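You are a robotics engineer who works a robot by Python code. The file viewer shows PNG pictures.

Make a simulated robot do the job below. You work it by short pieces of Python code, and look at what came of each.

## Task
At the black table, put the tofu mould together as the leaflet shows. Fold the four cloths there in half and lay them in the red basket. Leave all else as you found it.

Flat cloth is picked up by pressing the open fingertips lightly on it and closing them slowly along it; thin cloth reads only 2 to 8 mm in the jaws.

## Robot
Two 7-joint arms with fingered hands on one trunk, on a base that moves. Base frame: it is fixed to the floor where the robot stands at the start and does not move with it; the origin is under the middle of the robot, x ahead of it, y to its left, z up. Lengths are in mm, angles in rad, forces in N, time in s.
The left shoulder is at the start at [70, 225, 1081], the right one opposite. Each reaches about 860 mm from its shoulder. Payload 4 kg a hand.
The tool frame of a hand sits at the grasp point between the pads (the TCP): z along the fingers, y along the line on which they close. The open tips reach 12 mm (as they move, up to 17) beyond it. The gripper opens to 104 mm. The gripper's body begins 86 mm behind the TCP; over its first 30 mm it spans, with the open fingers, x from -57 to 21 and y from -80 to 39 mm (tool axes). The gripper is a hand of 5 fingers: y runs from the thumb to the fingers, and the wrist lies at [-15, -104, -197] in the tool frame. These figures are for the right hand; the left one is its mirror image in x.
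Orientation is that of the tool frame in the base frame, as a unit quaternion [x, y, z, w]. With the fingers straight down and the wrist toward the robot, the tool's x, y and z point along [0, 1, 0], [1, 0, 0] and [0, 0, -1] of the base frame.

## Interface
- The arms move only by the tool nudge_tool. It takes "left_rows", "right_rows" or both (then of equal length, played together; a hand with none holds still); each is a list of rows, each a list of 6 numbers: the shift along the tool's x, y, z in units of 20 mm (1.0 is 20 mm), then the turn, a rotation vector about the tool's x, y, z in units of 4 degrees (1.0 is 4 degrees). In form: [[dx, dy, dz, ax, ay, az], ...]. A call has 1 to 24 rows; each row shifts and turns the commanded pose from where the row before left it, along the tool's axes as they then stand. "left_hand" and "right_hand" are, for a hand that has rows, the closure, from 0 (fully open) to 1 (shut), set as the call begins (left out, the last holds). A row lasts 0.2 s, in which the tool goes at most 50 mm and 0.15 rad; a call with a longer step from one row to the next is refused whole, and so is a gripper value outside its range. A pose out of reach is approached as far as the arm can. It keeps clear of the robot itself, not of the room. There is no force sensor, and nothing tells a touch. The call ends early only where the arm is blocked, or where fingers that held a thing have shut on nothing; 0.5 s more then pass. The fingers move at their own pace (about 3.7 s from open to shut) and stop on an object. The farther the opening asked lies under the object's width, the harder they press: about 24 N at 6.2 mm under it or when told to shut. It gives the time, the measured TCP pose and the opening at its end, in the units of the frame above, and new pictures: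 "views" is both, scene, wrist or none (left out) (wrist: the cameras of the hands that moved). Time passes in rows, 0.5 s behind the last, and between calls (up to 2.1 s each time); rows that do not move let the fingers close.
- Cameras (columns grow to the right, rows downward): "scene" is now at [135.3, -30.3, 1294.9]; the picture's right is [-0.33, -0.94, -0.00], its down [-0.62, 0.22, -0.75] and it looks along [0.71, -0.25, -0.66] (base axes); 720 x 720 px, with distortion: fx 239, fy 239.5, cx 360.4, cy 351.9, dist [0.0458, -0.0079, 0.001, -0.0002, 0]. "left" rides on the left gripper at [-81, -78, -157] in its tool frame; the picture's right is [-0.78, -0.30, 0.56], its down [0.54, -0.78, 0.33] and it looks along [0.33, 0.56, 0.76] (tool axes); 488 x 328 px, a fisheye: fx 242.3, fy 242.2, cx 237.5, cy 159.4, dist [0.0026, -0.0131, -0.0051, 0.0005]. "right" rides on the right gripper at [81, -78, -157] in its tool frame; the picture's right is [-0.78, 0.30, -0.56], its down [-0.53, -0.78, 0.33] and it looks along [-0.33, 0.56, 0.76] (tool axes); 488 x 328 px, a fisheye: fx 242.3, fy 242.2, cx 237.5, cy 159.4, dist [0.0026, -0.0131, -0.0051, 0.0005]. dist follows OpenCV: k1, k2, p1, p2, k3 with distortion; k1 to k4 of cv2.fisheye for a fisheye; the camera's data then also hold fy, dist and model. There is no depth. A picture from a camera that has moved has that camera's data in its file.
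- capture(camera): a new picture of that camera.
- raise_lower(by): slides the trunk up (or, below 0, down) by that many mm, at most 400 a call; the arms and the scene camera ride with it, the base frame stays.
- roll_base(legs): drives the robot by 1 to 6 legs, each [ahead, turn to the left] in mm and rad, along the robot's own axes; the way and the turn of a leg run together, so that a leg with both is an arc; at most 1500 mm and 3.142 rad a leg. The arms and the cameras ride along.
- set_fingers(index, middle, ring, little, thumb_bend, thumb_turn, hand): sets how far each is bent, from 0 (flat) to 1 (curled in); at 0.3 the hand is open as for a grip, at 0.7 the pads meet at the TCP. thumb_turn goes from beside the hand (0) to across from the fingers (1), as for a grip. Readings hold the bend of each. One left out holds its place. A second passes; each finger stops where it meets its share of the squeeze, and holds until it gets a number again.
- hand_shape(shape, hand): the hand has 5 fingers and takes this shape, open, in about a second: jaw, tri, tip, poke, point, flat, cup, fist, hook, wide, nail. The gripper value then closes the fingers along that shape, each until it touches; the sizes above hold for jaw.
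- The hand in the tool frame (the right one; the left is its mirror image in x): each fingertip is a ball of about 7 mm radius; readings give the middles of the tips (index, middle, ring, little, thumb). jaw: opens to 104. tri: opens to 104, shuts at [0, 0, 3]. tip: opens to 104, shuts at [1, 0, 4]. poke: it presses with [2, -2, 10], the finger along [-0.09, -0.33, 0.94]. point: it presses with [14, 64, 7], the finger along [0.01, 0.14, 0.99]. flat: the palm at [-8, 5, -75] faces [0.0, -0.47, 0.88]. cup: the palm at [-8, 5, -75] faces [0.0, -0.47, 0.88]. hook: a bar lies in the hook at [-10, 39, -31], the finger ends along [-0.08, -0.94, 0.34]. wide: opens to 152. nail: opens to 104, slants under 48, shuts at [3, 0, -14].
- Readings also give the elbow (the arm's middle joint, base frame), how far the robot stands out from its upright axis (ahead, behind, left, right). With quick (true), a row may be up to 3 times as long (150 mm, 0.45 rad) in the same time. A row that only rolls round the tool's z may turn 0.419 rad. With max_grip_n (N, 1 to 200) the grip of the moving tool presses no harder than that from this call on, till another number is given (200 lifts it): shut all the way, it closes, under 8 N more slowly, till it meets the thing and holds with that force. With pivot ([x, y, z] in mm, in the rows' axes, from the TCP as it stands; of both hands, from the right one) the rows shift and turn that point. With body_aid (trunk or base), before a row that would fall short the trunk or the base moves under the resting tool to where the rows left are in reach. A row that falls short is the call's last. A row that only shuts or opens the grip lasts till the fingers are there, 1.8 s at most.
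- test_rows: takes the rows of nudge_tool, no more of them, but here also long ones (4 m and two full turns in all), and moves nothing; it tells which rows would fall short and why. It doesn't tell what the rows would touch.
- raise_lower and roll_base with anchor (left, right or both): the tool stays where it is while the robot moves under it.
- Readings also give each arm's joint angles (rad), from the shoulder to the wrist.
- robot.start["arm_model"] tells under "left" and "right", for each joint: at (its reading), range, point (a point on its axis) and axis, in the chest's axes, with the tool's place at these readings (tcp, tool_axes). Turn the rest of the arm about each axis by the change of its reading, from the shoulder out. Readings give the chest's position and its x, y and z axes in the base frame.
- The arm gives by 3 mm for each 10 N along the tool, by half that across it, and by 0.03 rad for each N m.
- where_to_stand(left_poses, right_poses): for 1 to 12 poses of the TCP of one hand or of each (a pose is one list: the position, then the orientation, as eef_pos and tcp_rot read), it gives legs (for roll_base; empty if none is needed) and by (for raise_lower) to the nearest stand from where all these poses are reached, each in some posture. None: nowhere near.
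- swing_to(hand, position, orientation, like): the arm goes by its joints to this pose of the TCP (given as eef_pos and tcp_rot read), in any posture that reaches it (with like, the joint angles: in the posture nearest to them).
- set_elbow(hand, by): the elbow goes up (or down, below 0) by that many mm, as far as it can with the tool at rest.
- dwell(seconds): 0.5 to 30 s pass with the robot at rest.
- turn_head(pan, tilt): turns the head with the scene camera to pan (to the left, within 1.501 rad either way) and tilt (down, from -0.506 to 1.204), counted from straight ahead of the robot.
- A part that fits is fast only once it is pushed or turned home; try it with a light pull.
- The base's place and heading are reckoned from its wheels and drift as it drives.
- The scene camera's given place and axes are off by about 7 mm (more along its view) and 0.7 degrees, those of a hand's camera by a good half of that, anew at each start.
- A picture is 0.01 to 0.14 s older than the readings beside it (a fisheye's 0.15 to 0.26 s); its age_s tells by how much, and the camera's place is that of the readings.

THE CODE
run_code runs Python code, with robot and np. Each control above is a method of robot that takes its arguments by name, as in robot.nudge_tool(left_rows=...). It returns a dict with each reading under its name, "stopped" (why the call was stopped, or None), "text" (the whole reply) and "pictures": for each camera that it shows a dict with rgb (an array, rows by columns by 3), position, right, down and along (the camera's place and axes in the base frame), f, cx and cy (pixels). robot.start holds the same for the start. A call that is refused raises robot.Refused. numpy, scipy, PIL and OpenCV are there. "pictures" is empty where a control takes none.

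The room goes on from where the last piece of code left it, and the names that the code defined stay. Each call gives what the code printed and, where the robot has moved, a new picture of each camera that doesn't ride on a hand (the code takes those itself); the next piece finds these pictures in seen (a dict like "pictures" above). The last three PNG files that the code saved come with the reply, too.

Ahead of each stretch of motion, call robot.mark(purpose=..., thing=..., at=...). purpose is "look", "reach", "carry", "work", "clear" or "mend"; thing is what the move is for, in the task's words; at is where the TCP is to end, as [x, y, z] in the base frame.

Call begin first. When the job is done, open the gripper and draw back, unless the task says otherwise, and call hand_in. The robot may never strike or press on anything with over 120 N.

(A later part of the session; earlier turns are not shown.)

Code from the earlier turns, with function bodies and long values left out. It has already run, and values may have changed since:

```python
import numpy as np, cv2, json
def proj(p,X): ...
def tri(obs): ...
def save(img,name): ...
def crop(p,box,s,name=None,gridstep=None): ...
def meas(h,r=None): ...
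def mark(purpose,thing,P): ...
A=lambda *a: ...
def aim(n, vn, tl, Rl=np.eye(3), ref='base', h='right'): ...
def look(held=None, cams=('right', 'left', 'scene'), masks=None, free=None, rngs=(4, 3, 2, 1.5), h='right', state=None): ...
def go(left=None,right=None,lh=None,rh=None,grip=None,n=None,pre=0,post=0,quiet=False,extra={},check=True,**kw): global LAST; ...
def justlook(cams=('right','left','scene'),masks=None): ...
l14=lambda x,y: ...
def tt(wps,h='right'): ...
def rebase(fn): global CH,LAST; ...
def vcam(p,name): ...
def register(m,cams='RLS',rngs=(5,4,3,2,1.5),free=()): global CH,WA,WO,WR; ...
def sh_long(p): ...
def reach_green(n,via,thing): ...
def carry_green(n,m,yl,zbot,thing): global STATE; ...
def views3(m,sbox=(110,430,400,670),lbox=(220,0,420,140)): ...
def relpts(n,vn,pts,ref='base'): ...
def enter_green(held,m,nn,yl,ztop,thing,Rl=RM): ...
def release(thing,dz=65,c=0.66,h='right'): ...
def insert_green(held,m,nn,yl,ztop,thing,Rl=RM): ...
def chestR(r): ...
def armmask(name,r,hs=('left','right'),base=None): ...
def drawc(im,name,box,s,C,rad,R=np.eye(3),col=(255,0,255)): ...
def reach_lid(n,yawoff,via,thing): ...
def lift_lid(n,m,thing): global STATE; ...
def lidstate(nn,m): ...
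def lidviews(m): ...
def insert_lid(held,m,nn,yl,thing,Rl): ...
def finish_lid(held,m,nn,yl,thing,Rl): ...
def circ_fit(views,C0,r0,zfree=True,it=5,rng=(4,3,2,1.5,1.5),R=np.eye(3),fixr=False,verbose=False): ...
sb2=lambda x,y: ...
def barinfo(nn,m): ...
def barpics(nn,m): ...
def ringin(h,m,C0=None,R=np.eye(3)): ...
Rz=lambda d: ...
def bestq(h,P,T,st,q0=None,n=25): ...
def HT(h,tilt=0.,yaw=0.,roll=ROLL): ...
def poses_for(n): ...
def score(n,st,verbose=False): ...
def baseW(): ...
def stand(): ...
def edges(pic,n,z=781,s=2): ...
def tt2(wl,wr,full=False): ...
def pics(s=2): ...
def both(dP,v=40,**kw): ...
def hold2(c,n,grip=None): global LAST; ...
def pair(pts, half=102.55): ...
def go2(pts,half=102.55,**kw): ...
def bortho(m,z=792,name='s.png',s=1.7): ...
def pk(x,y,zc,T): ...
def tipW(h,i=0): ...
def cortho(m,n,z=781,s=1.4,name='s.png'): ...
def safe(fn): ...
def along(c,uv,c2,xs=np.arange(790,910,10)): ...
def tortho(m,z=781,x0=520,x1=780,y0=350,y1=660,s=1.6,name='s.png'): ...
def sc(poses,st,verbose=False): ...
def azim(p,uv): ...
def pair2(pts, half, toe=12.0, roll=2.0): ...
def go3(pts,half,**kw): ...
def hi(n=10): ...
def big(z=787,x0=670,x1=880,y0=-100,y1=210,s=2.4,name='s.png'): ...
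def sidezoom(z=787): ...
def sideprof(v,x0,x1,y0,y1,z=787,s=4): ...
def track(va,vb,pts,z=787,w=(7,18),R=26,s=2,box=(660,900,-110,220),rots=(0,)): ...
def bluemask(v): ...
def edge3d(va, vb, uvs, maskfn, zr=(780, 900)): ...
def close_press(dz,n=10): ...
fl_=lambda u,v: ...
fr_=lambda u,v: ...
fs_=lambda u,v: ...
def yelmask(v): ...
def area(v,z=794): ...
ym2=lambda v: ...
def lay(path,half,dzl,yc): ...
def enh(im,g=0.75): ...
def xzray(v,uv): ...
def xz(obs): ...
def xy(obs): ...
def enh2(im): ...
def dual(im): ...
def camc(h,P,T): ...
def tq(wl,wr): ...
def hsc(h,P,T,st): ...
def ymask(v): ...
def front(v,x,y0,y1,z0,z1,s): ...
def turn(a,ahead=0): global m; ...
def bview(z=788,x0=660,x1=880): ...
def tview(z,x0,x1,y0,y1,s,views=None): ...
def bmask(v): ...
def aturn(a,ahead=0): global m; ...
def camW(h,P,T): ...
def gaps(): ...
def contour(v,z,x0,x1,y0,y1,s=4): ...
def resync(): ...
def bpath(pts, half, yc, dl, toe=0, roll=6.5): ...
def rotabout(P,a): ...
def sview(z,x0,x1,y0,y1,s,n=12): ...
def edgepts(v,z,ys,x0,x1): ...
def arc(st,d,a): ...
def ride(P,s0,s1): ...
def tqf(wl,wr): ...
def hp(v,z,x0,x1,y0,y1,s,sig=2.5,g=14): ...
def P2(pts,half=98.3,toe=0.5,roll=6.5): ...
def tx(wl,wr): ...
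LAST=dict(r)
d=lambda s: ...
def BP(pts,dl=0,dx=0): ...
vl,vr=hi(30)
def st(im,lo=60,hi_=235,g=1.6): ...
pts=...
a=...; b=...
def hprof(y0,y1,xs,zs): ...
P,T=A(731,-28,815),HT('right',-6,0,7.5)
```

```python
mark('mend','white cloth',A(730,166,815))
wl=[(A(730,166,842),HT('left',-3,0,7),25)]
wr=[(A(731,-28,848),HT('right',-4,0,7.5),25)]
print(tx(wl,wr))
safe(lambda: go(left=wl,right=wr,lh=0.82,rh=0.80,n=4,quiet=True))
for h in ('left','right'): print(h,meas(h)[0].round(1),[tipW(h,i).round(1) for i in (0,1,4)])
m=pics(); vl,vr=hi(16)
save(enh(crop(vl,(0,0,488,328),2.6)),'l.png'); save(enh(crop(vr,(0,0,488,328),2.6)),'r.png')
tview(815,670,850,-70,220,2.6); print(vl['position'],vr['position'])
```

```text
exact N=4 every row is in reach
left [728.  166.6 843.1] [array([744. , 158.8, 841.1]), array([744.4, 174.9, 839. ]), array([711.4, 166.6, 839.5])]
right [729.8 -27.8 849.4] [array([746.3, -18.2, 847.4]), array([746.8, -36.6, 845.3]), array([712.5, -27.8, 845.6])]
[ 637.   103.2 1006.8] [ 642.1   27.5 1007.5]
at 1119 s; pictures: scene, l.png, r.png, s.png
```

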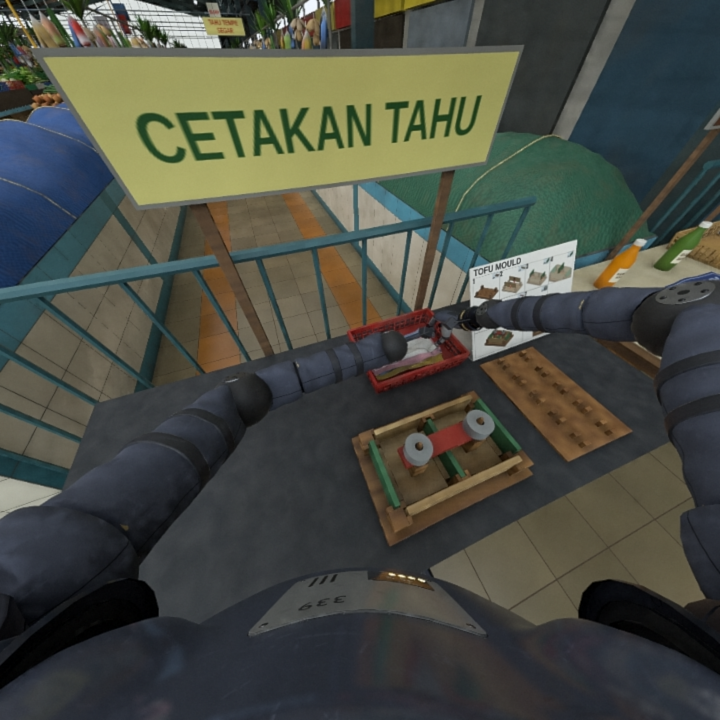

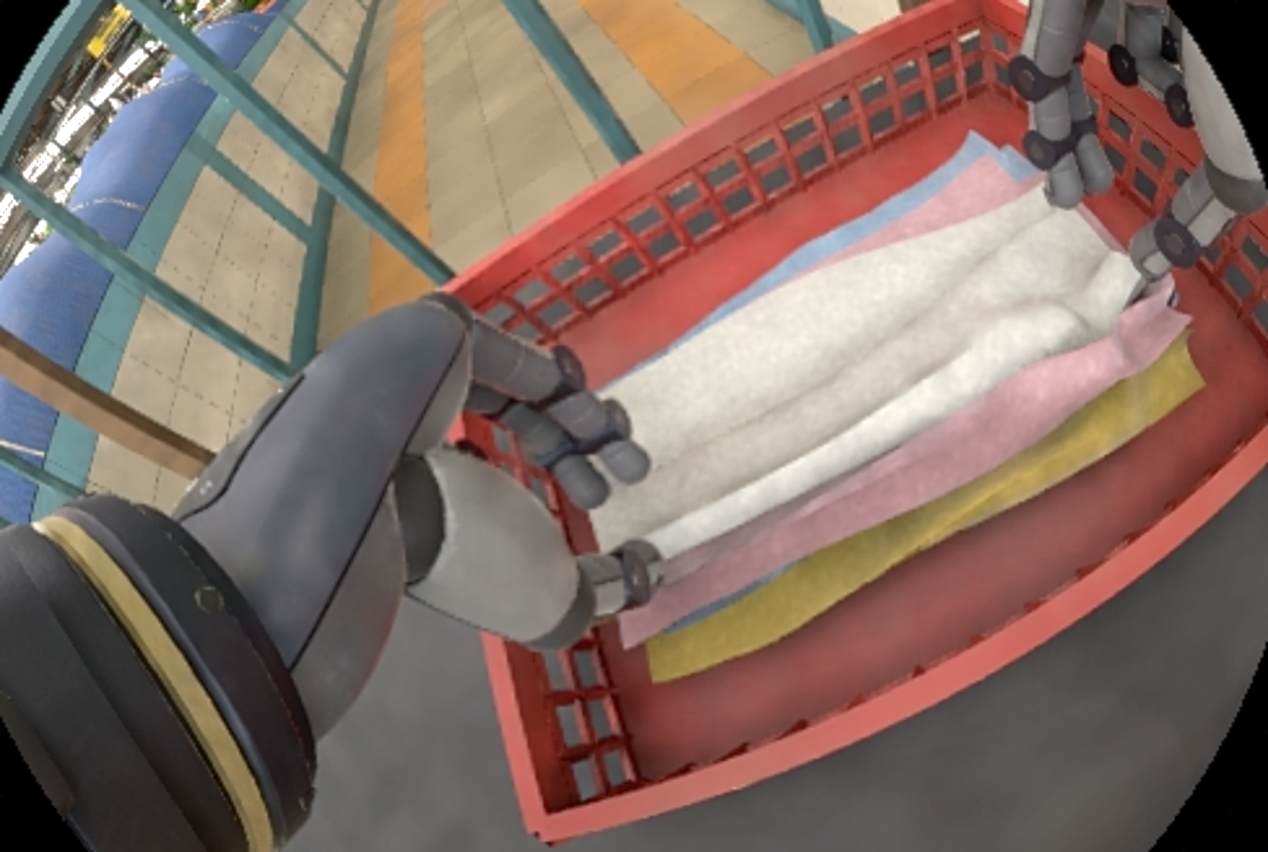

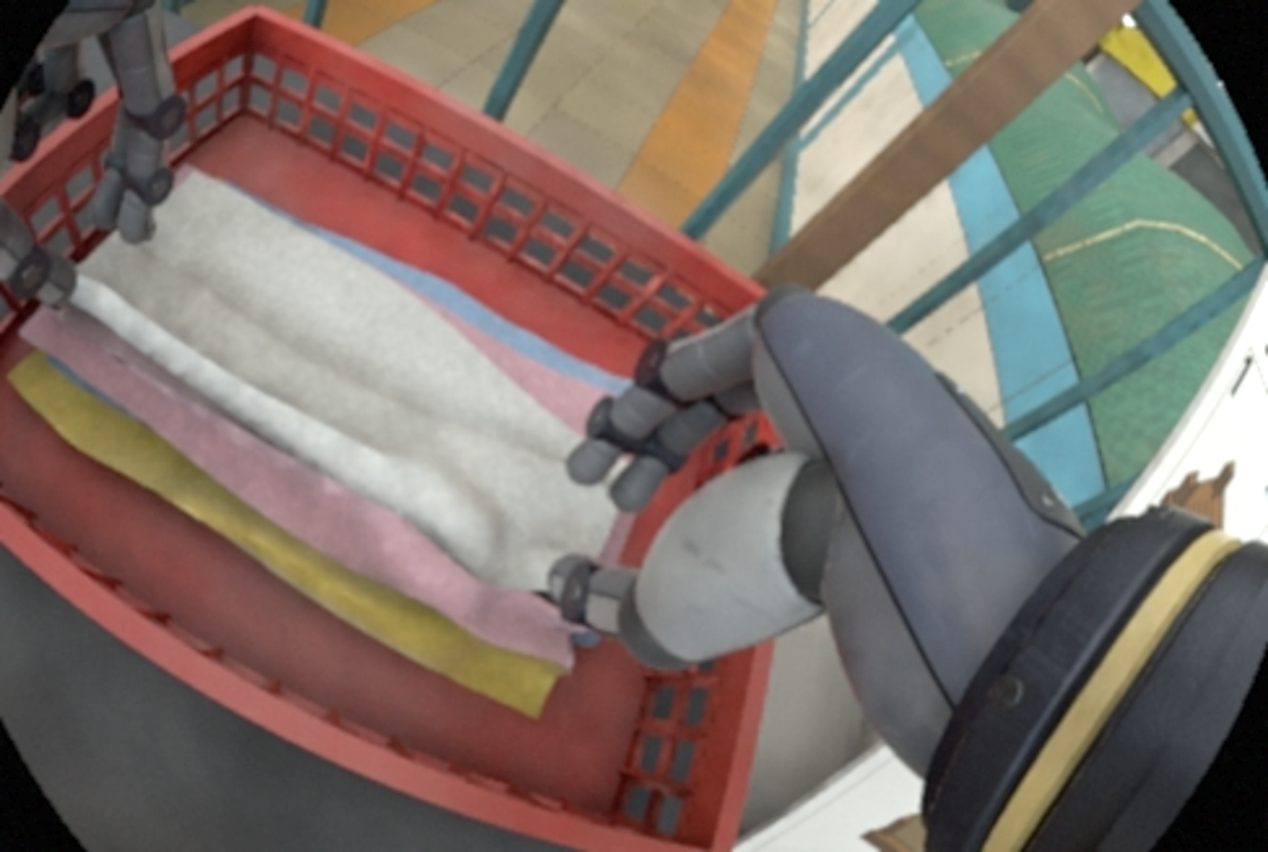

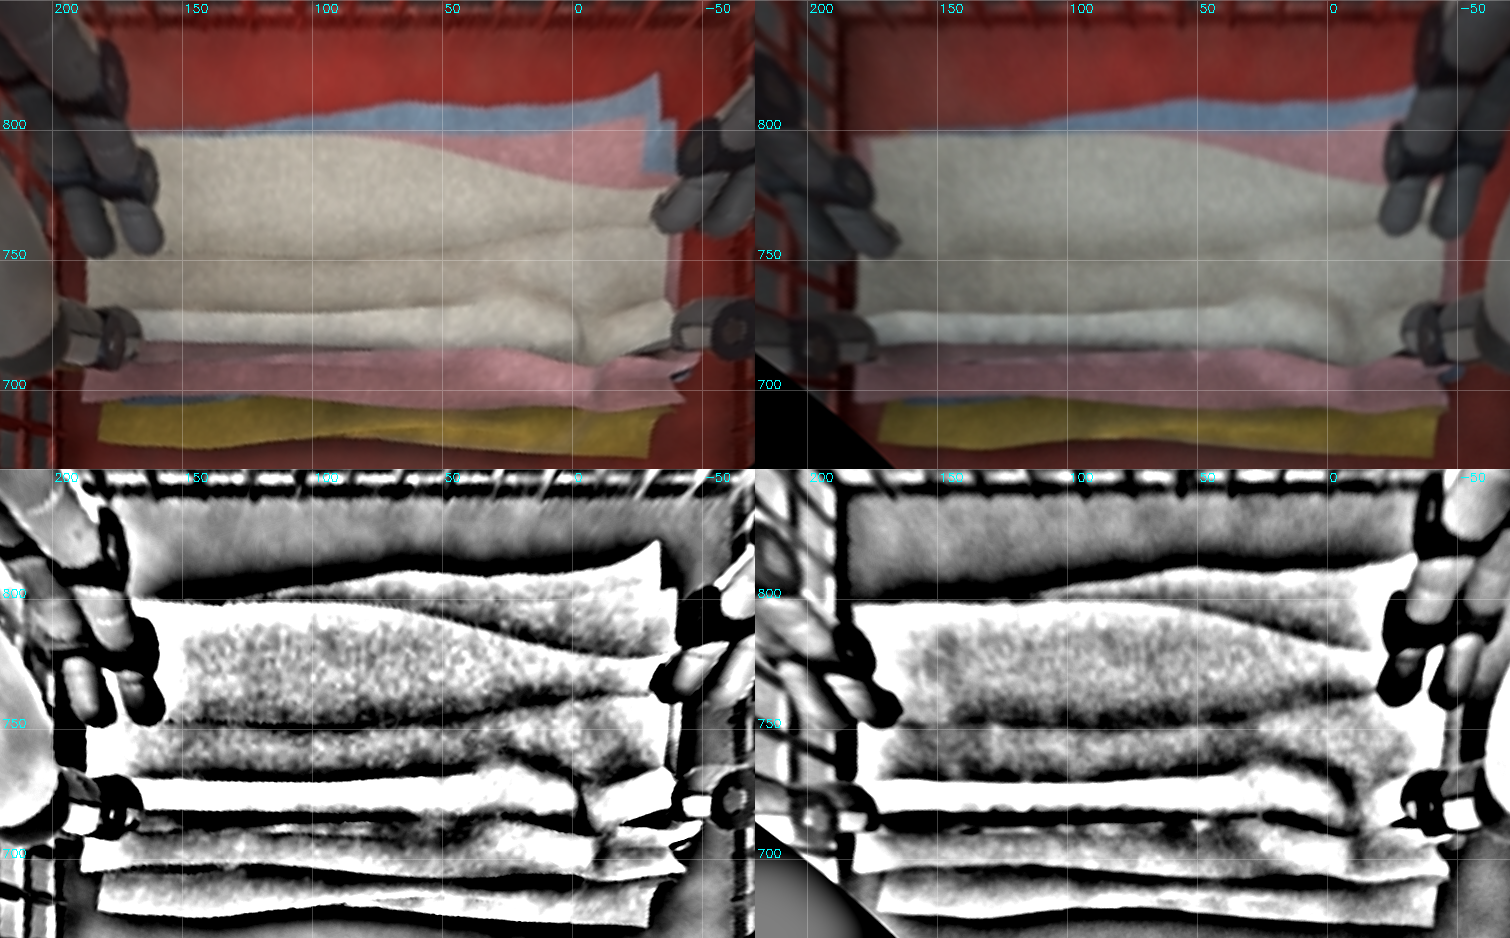

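```python
mark('mend','white cloth',A(730,165,814.5))
safe(lambda: go(left=[(A(730,165,814.5),HT('left',-3,0,7),15)],n=3,quiet=True))
print(meas('left')[0].round(1))
safe(lambda: go(left=[(A(728.5,165,814.5),HT('left',-3,0,7),15)],lh=1.0,n=5,quiet=True)); gaps()
m=pics(); vl,vr=hi(10)
save(enh(crop(vl,(160,100,360,300),5)),'l.png'); save(enh(crop(vr,(0,30,180,200),5)),'r.png')
```

```text
[728.8 165.5 815.7]
left gap idx 4.6 mid 9.6 open 0.0 [[-9.9, -1.3, 2.5], [9.4, 3.7, 5.0], [2.1, -5.9, 4.4]]
right gap idx 33.9 mid 34.3 open 19.7 [[9.1, 16.3, 4.4], [-9.4, 16.7, 4.0], [-0.4, -17.6, 2.6]]
at 1123 s; pictures: scene, l.png, r.png
```

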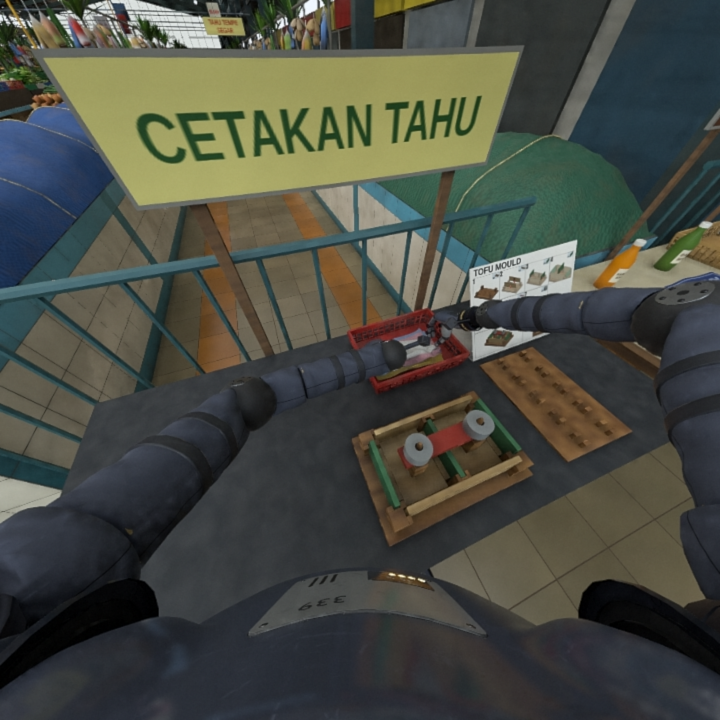

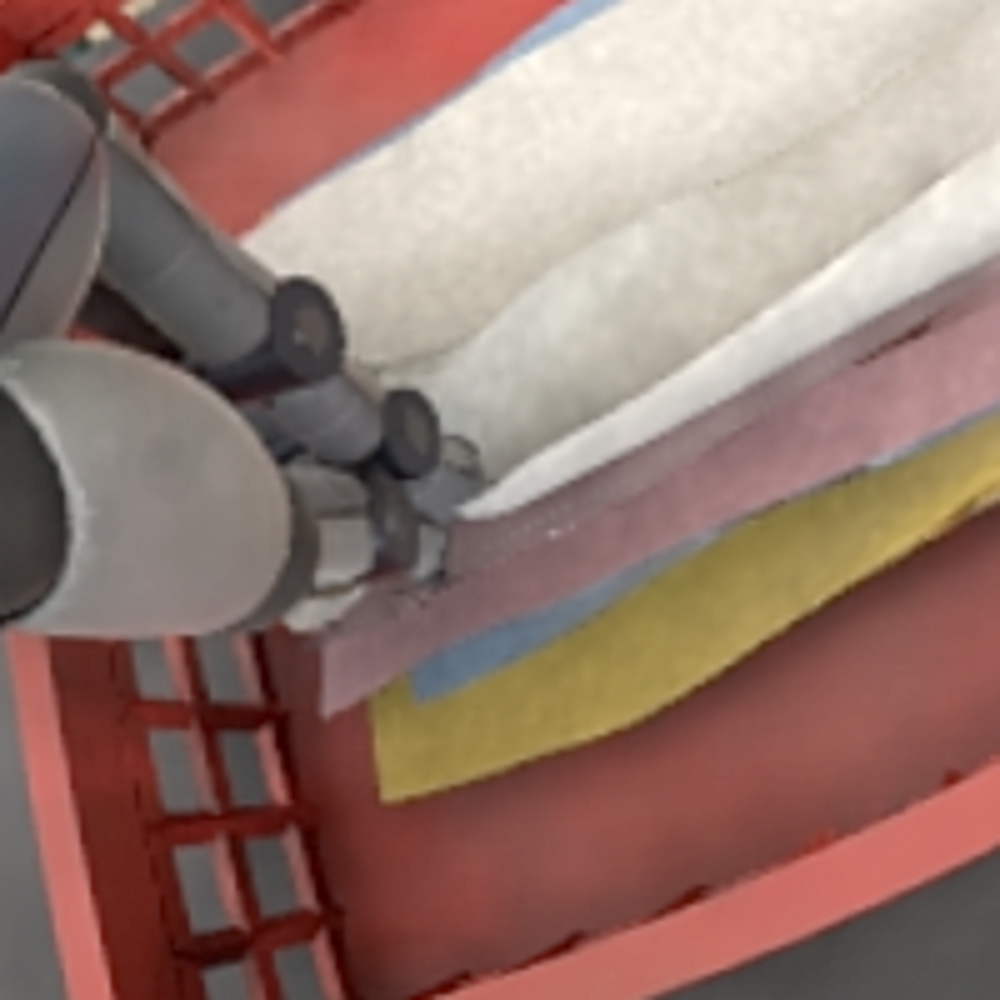

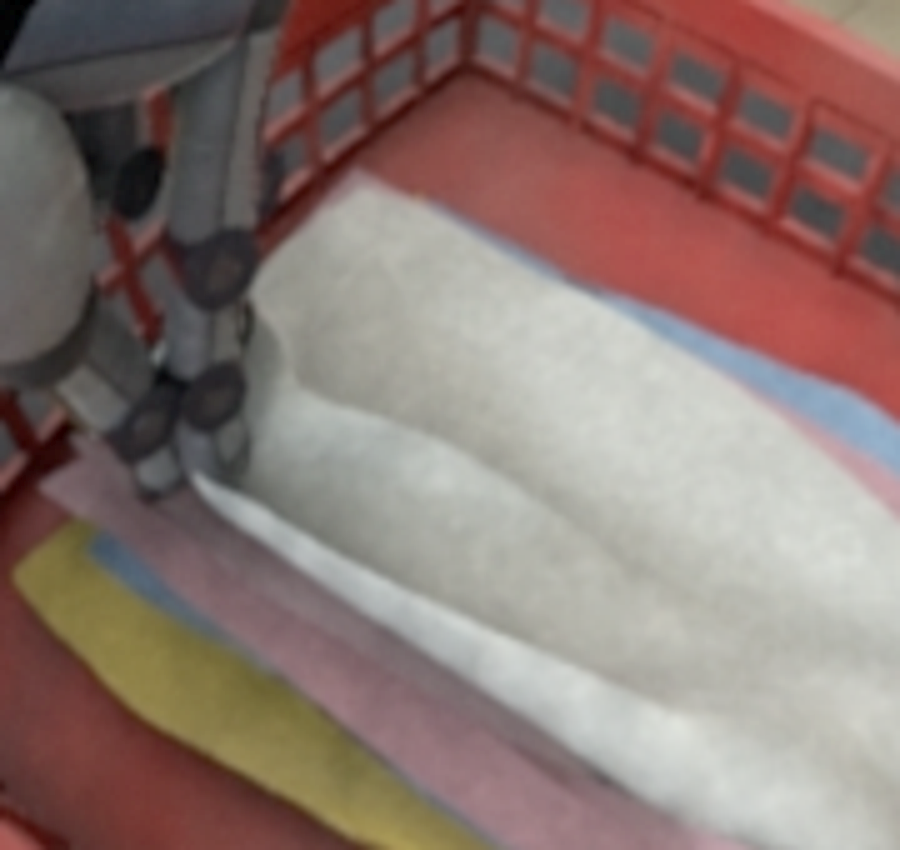

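```python
mark('mend','white cloth',A(728,165,843))
safe(lambda: go(left=[(A(728,165,843),HT('left',-3,0,7),10)],n=4,quiet=True)); gaps()
m=pics(); vl,vr=hi(10)
save(enh(crop(vl,(180,60,488,300),4)),'l.png'); save(enh(crop(vr,(0,20,280,290),4)),'r.png')
tview(815,670,850,-70,220,2.6)
```

```text
left gap idx 4.6 mid 9.6 open 0.0 [[-9.9, -1.3, 2.5], [9.4, 3.7, 5.0], [2.1, -5.9, 4.4]]
right gap idx 33.9 mid 34.3 open 19.7 [[9.1, 16.3, 4.4], [-9.4, 16.7, 4.0], [-0.4, -17.6, 2.6]]
at 1125 s; pictures: scene, l.png, r.png, s.png
```

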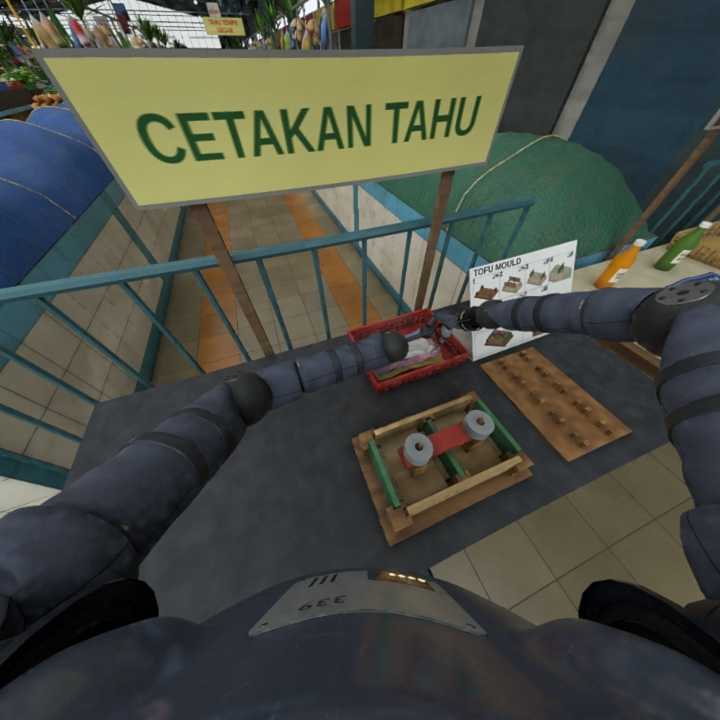

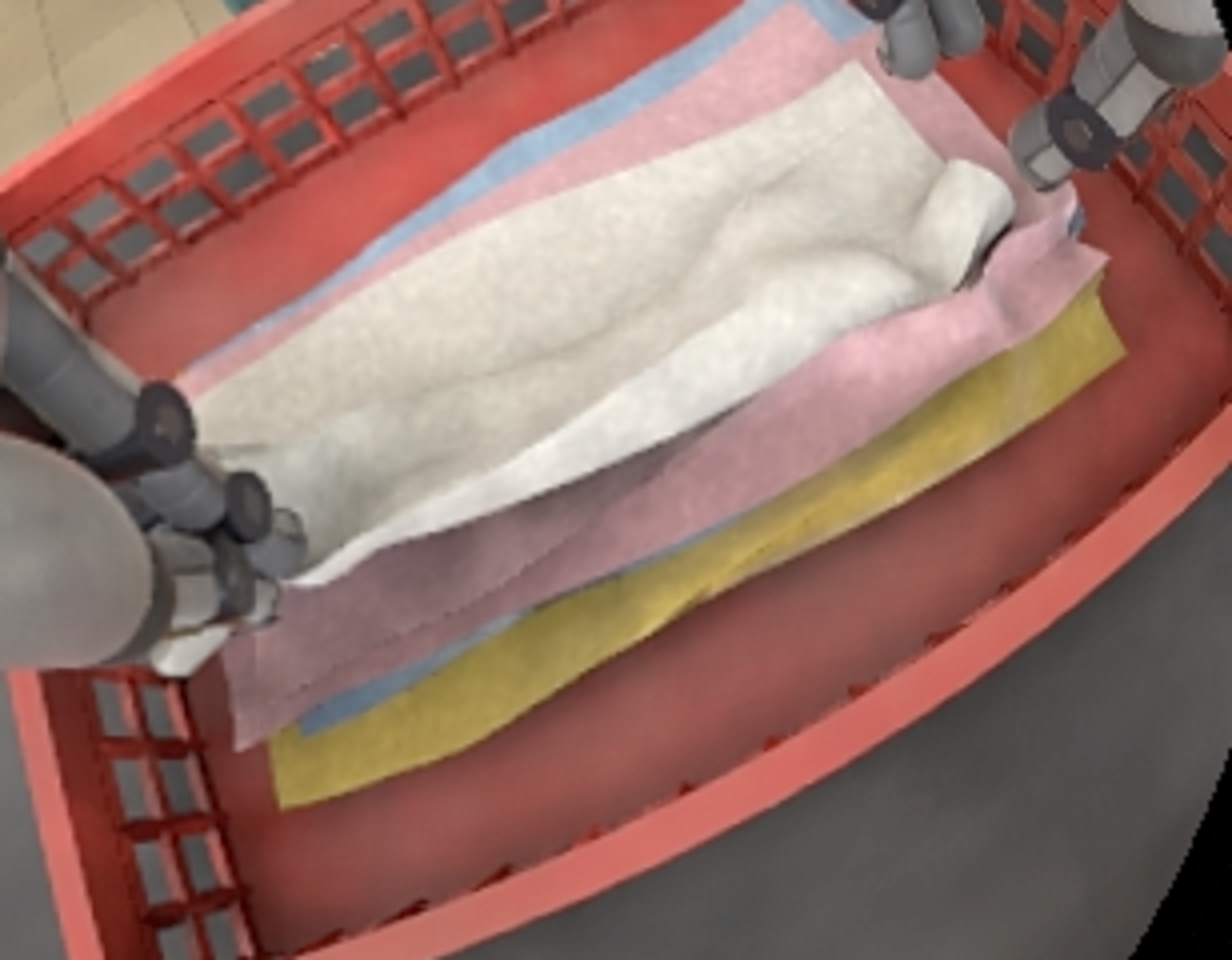

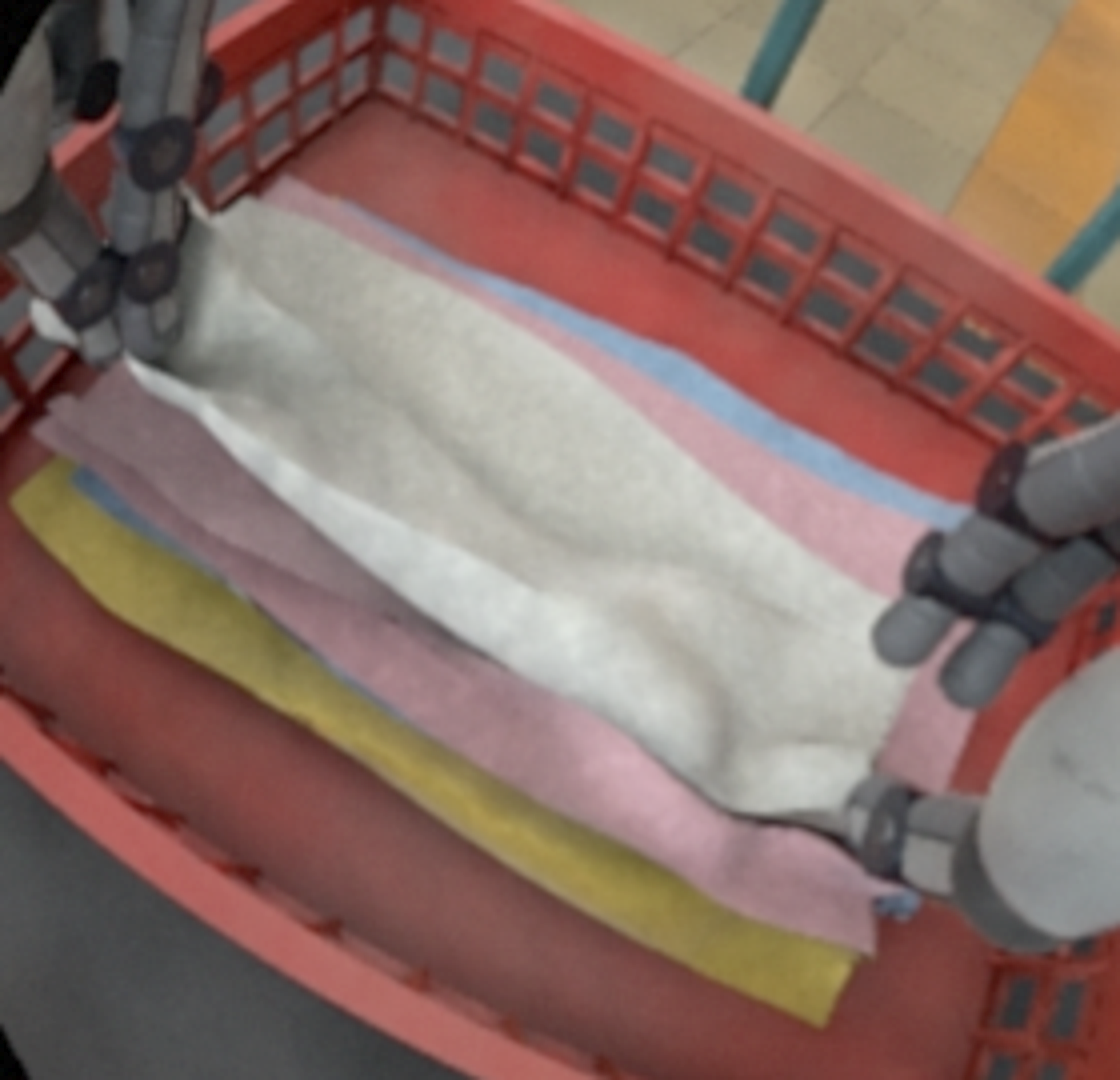

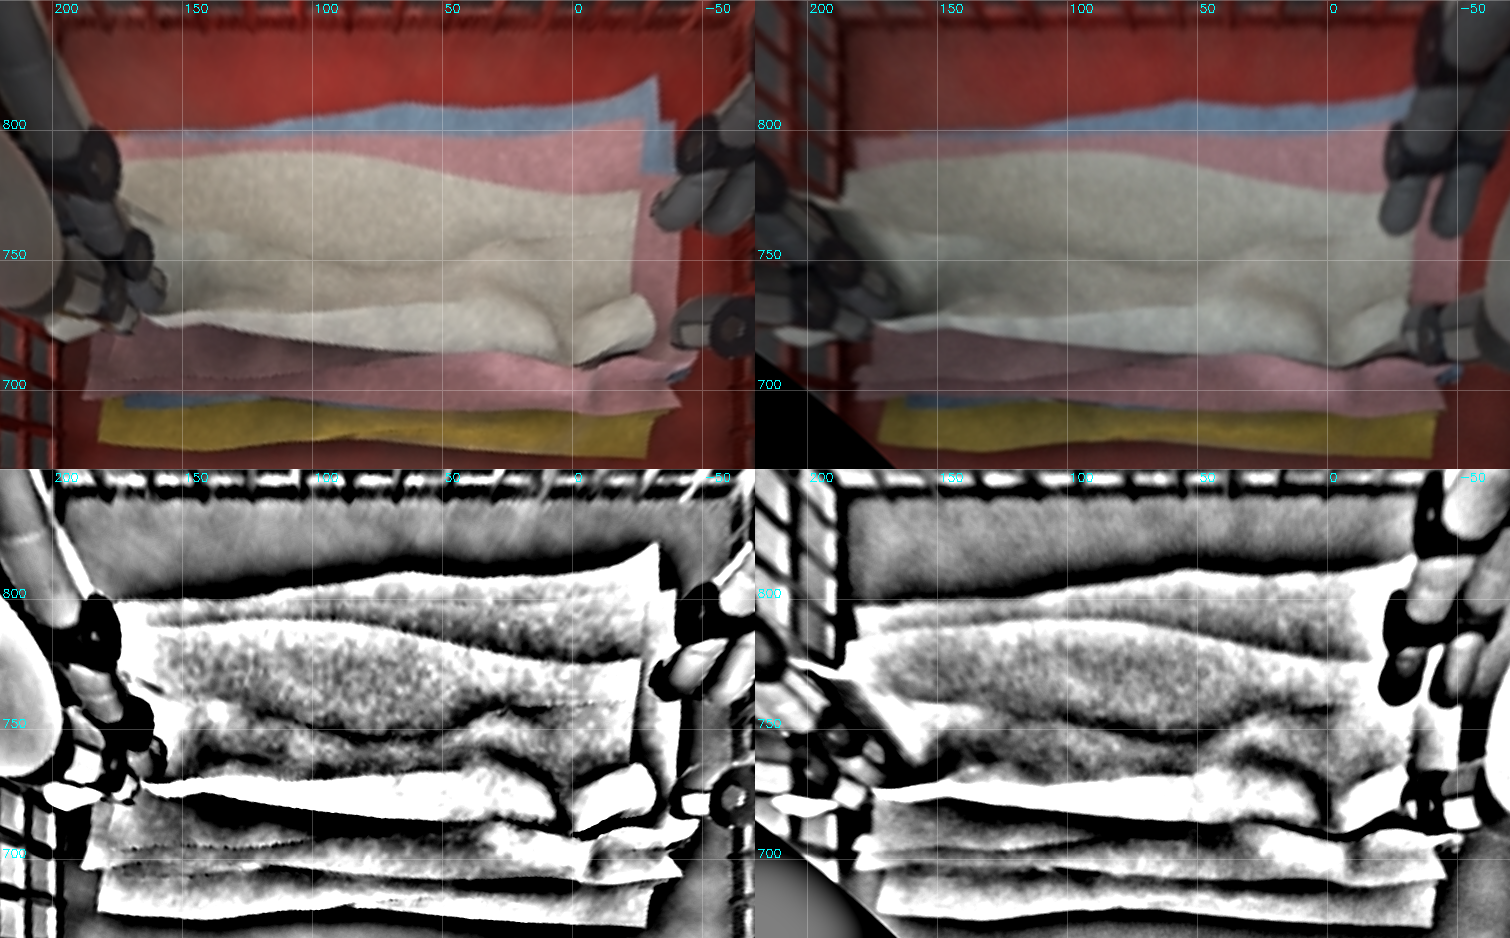

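```python
mark('mend','white cloth',A(728,-15,814.5))
wl=[(A(728,165,843),HT('left',-3,0,9),10)]
wr=[(A(731.5,-17,830),HT('right',-3,0,9),15),(A(731.5,-15,814.5),HT('right',-3,0,9),10)]
print(camW('left',*wl[0][:2]),camW('right',*wr[1][:2]),tx(wl,wr))
safe(lambda: go(left=wl,right=wr,n=4,quiet=True))
print(meas('right')[0].round(1),[tipW('right',i).round(1) for i in (0,1,4)])
m=pics(); vl,vr=hi(10)
save(enh(crop(vl,(360,50,488,190),7)),'l.png'); save(enh(crop(vr,(120,140,280,290),6)),'r.png')
```

```text
[ 641.3  109.6 1006.4] [644.8  40.4 977.9] exact N=4 every row is in reach
[730.2 -15.  815.5] [array([746.7,  -5.4, 813.4]), array([747.2, -23.7, 810.9]), array([712.8, -15. , 812. ])]
at 1126 s; pictures: scene, l.png, r.png
```

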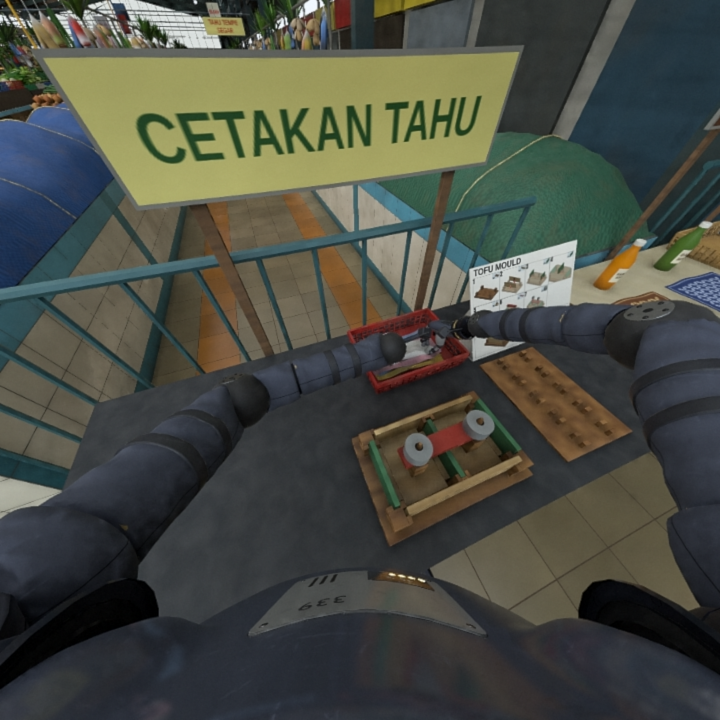

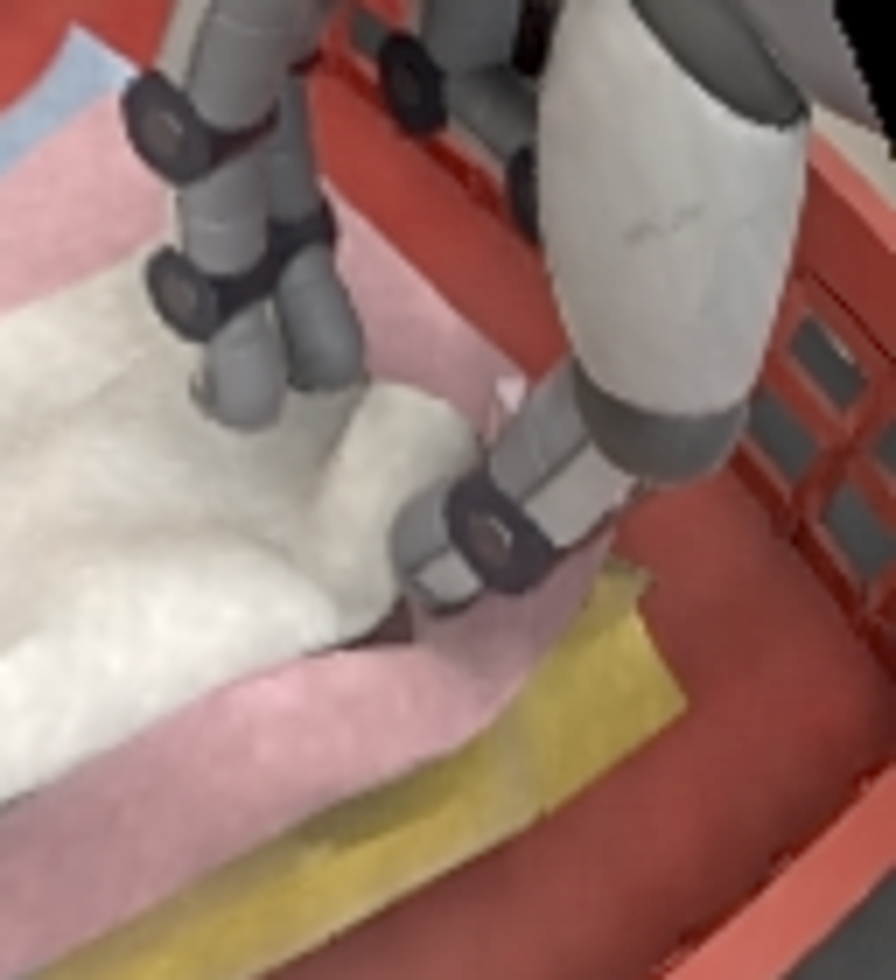

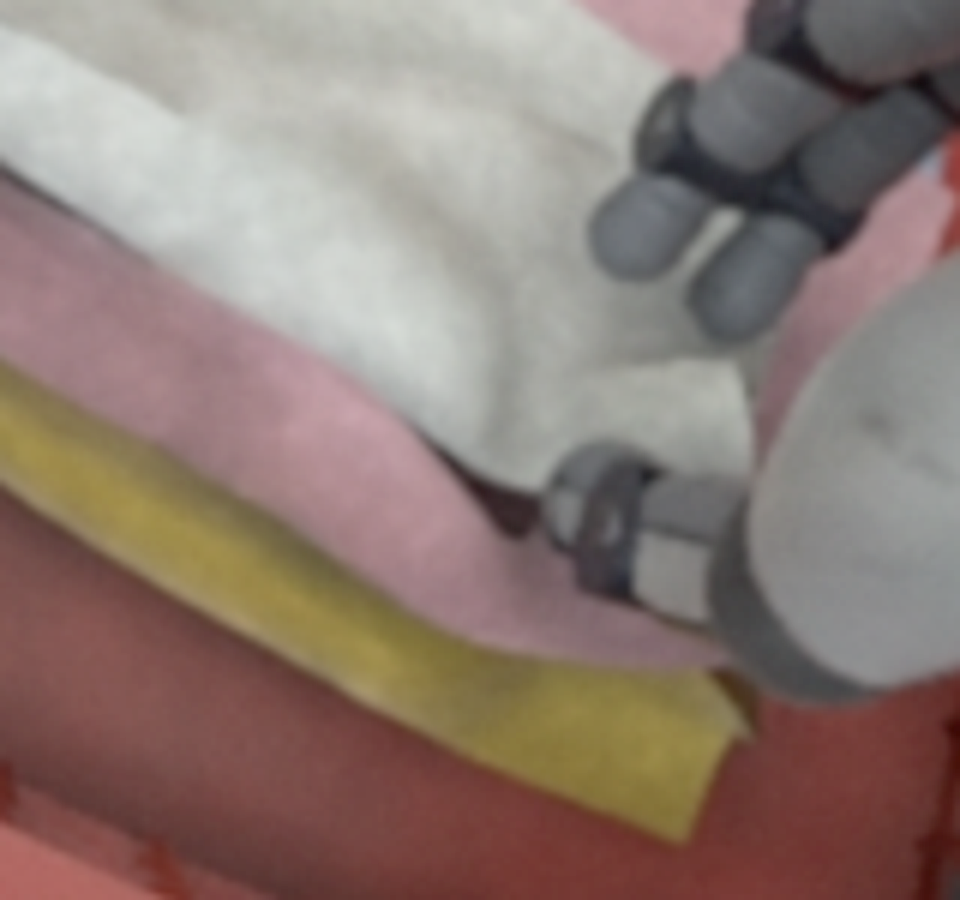

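```python
mark('mend','white cloth',A(729,-15,843))
safe(lambda: go(right=[(A(730.5,-15,815.5),HT('right',-3,0,9),10)],rh=1.0,n=5,quiet=True)); gaps()
safe(lambda: go(right=[(A(730.5,-15,832),HT('right',-3,0,9),8)],n=3,quiet=True)); gaps()
m=pics(); vl,vr=hi(10)
save(enh(crop(vl,(180,40,488,300),4)),'l.png'); save(enh(crop(vr,(0,20,280,290),4)),'r.png')
```

```text
left gap idx 4.6 mid 9.6 open 0.0 [[-9.9, -1.3, 2.5], [9.4, 3.7, 5.0], [2.1, -5.9, 4.4]]
right gap idx 0.5 mid -2.9 open 0.0 [[11.3, 0.7, 4.3], [-10.0, -2.7, 3.7], [0.7, 0.2, 3.8]]
left gap idx 4.6 mid 9.6 open 0.0 [[-9.9, -1.3, 2.5], [9.4, 3.7, 5.0], [2.1, -5.9, 4.4]]
right gap idx 0.3 mid -3.1 open 0.0 [[11.3, 0.7, 4.3], [-10.0, -2.7, 3.7], [0.6, 0.4, 3.6]]
at 1131 s; pictures: scene, l.png, r.png
```

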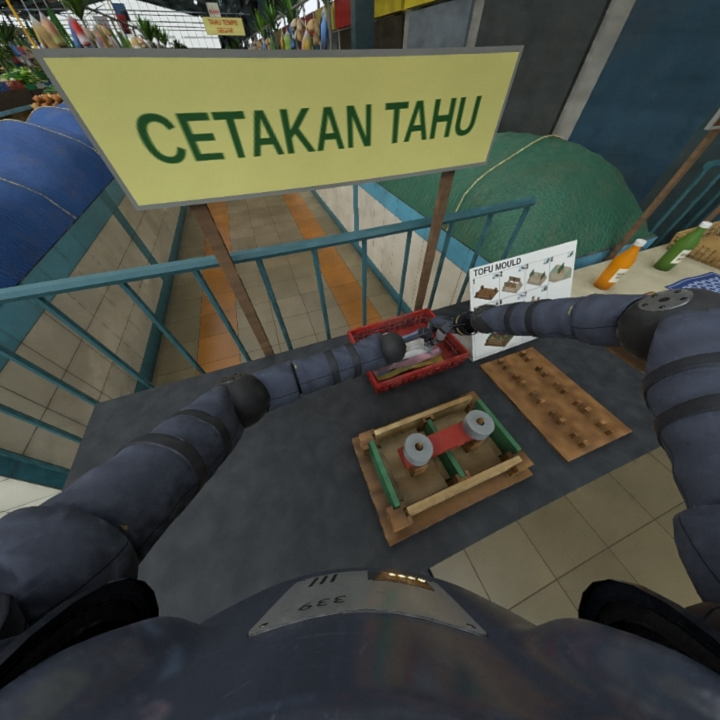

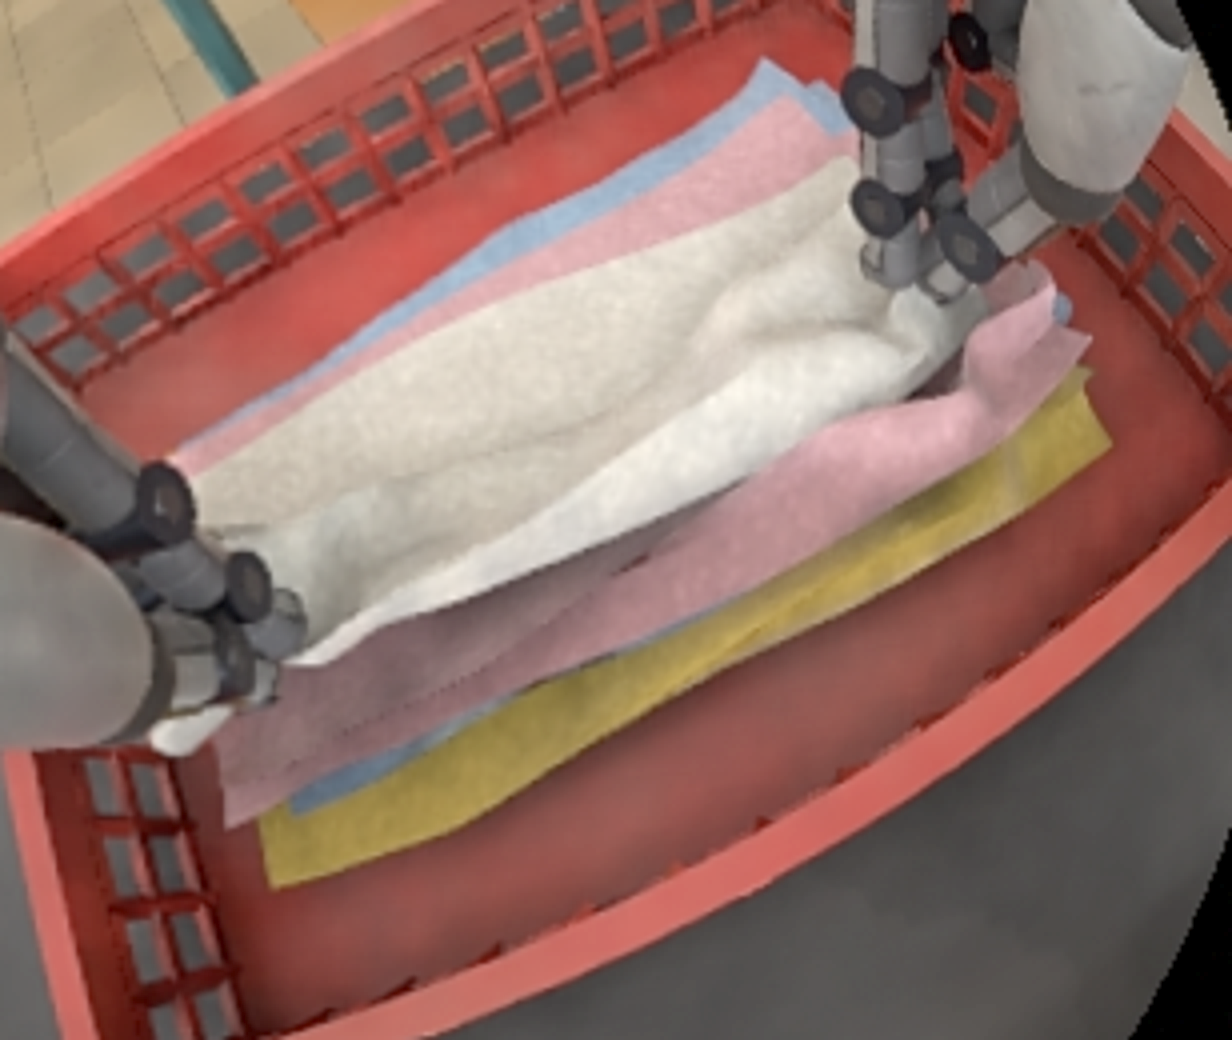

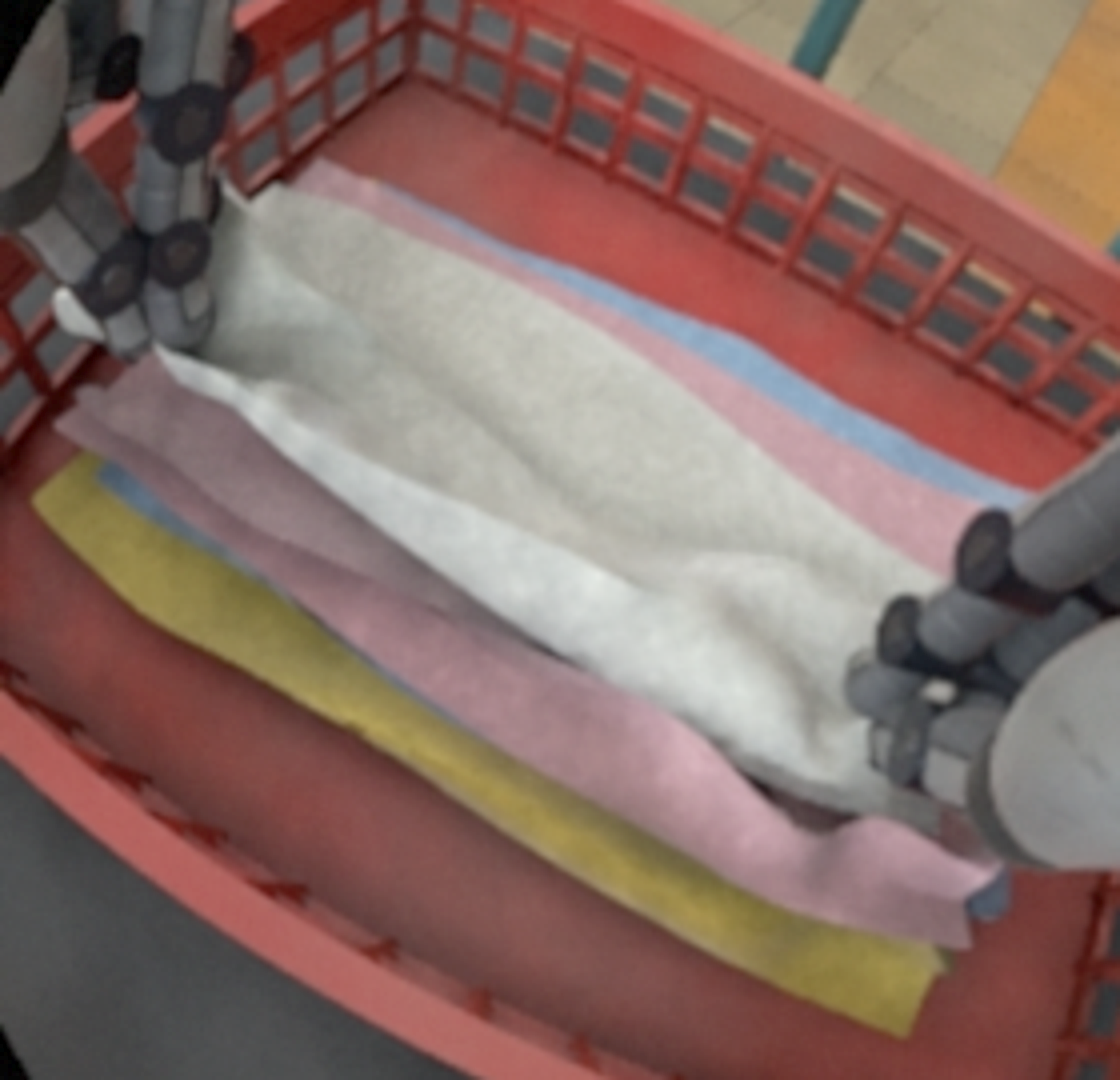

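```python
mark('mend','white cloth',A(738,-15,840))
safe(lambda: go(right=[(A(738,-15,840),HT('right',-3,0,9),8)],rh=0.72,n=3,quiet=True)); gaps()
m=pics(); vl,vr=hi(16)
save(enh(crop(vl,(340,50,488,190),7,gridstep=10)),'l.png'); save(enh(crop(vr,(100,130,260,280),6.5,gridstep=10)),'r.png')
tview(812,680,800,-60,90,5)
```

```text
left gap idx 4.6 mid 9.6 open 0.0 [[-9.9, -1.3, 2.5], [9.4, 3.7, 5.0], [2.1, -5.9, 4.4]]
right gap idx 45.0 mid 45.4 open 29.6 [[8.5, 21.8, 3.8], [-8.9, 22.2, 4.2], [0.2, -23.2, 3.4]]
at 1132 s; pictures: scene, l.png, r.png, s.png
```

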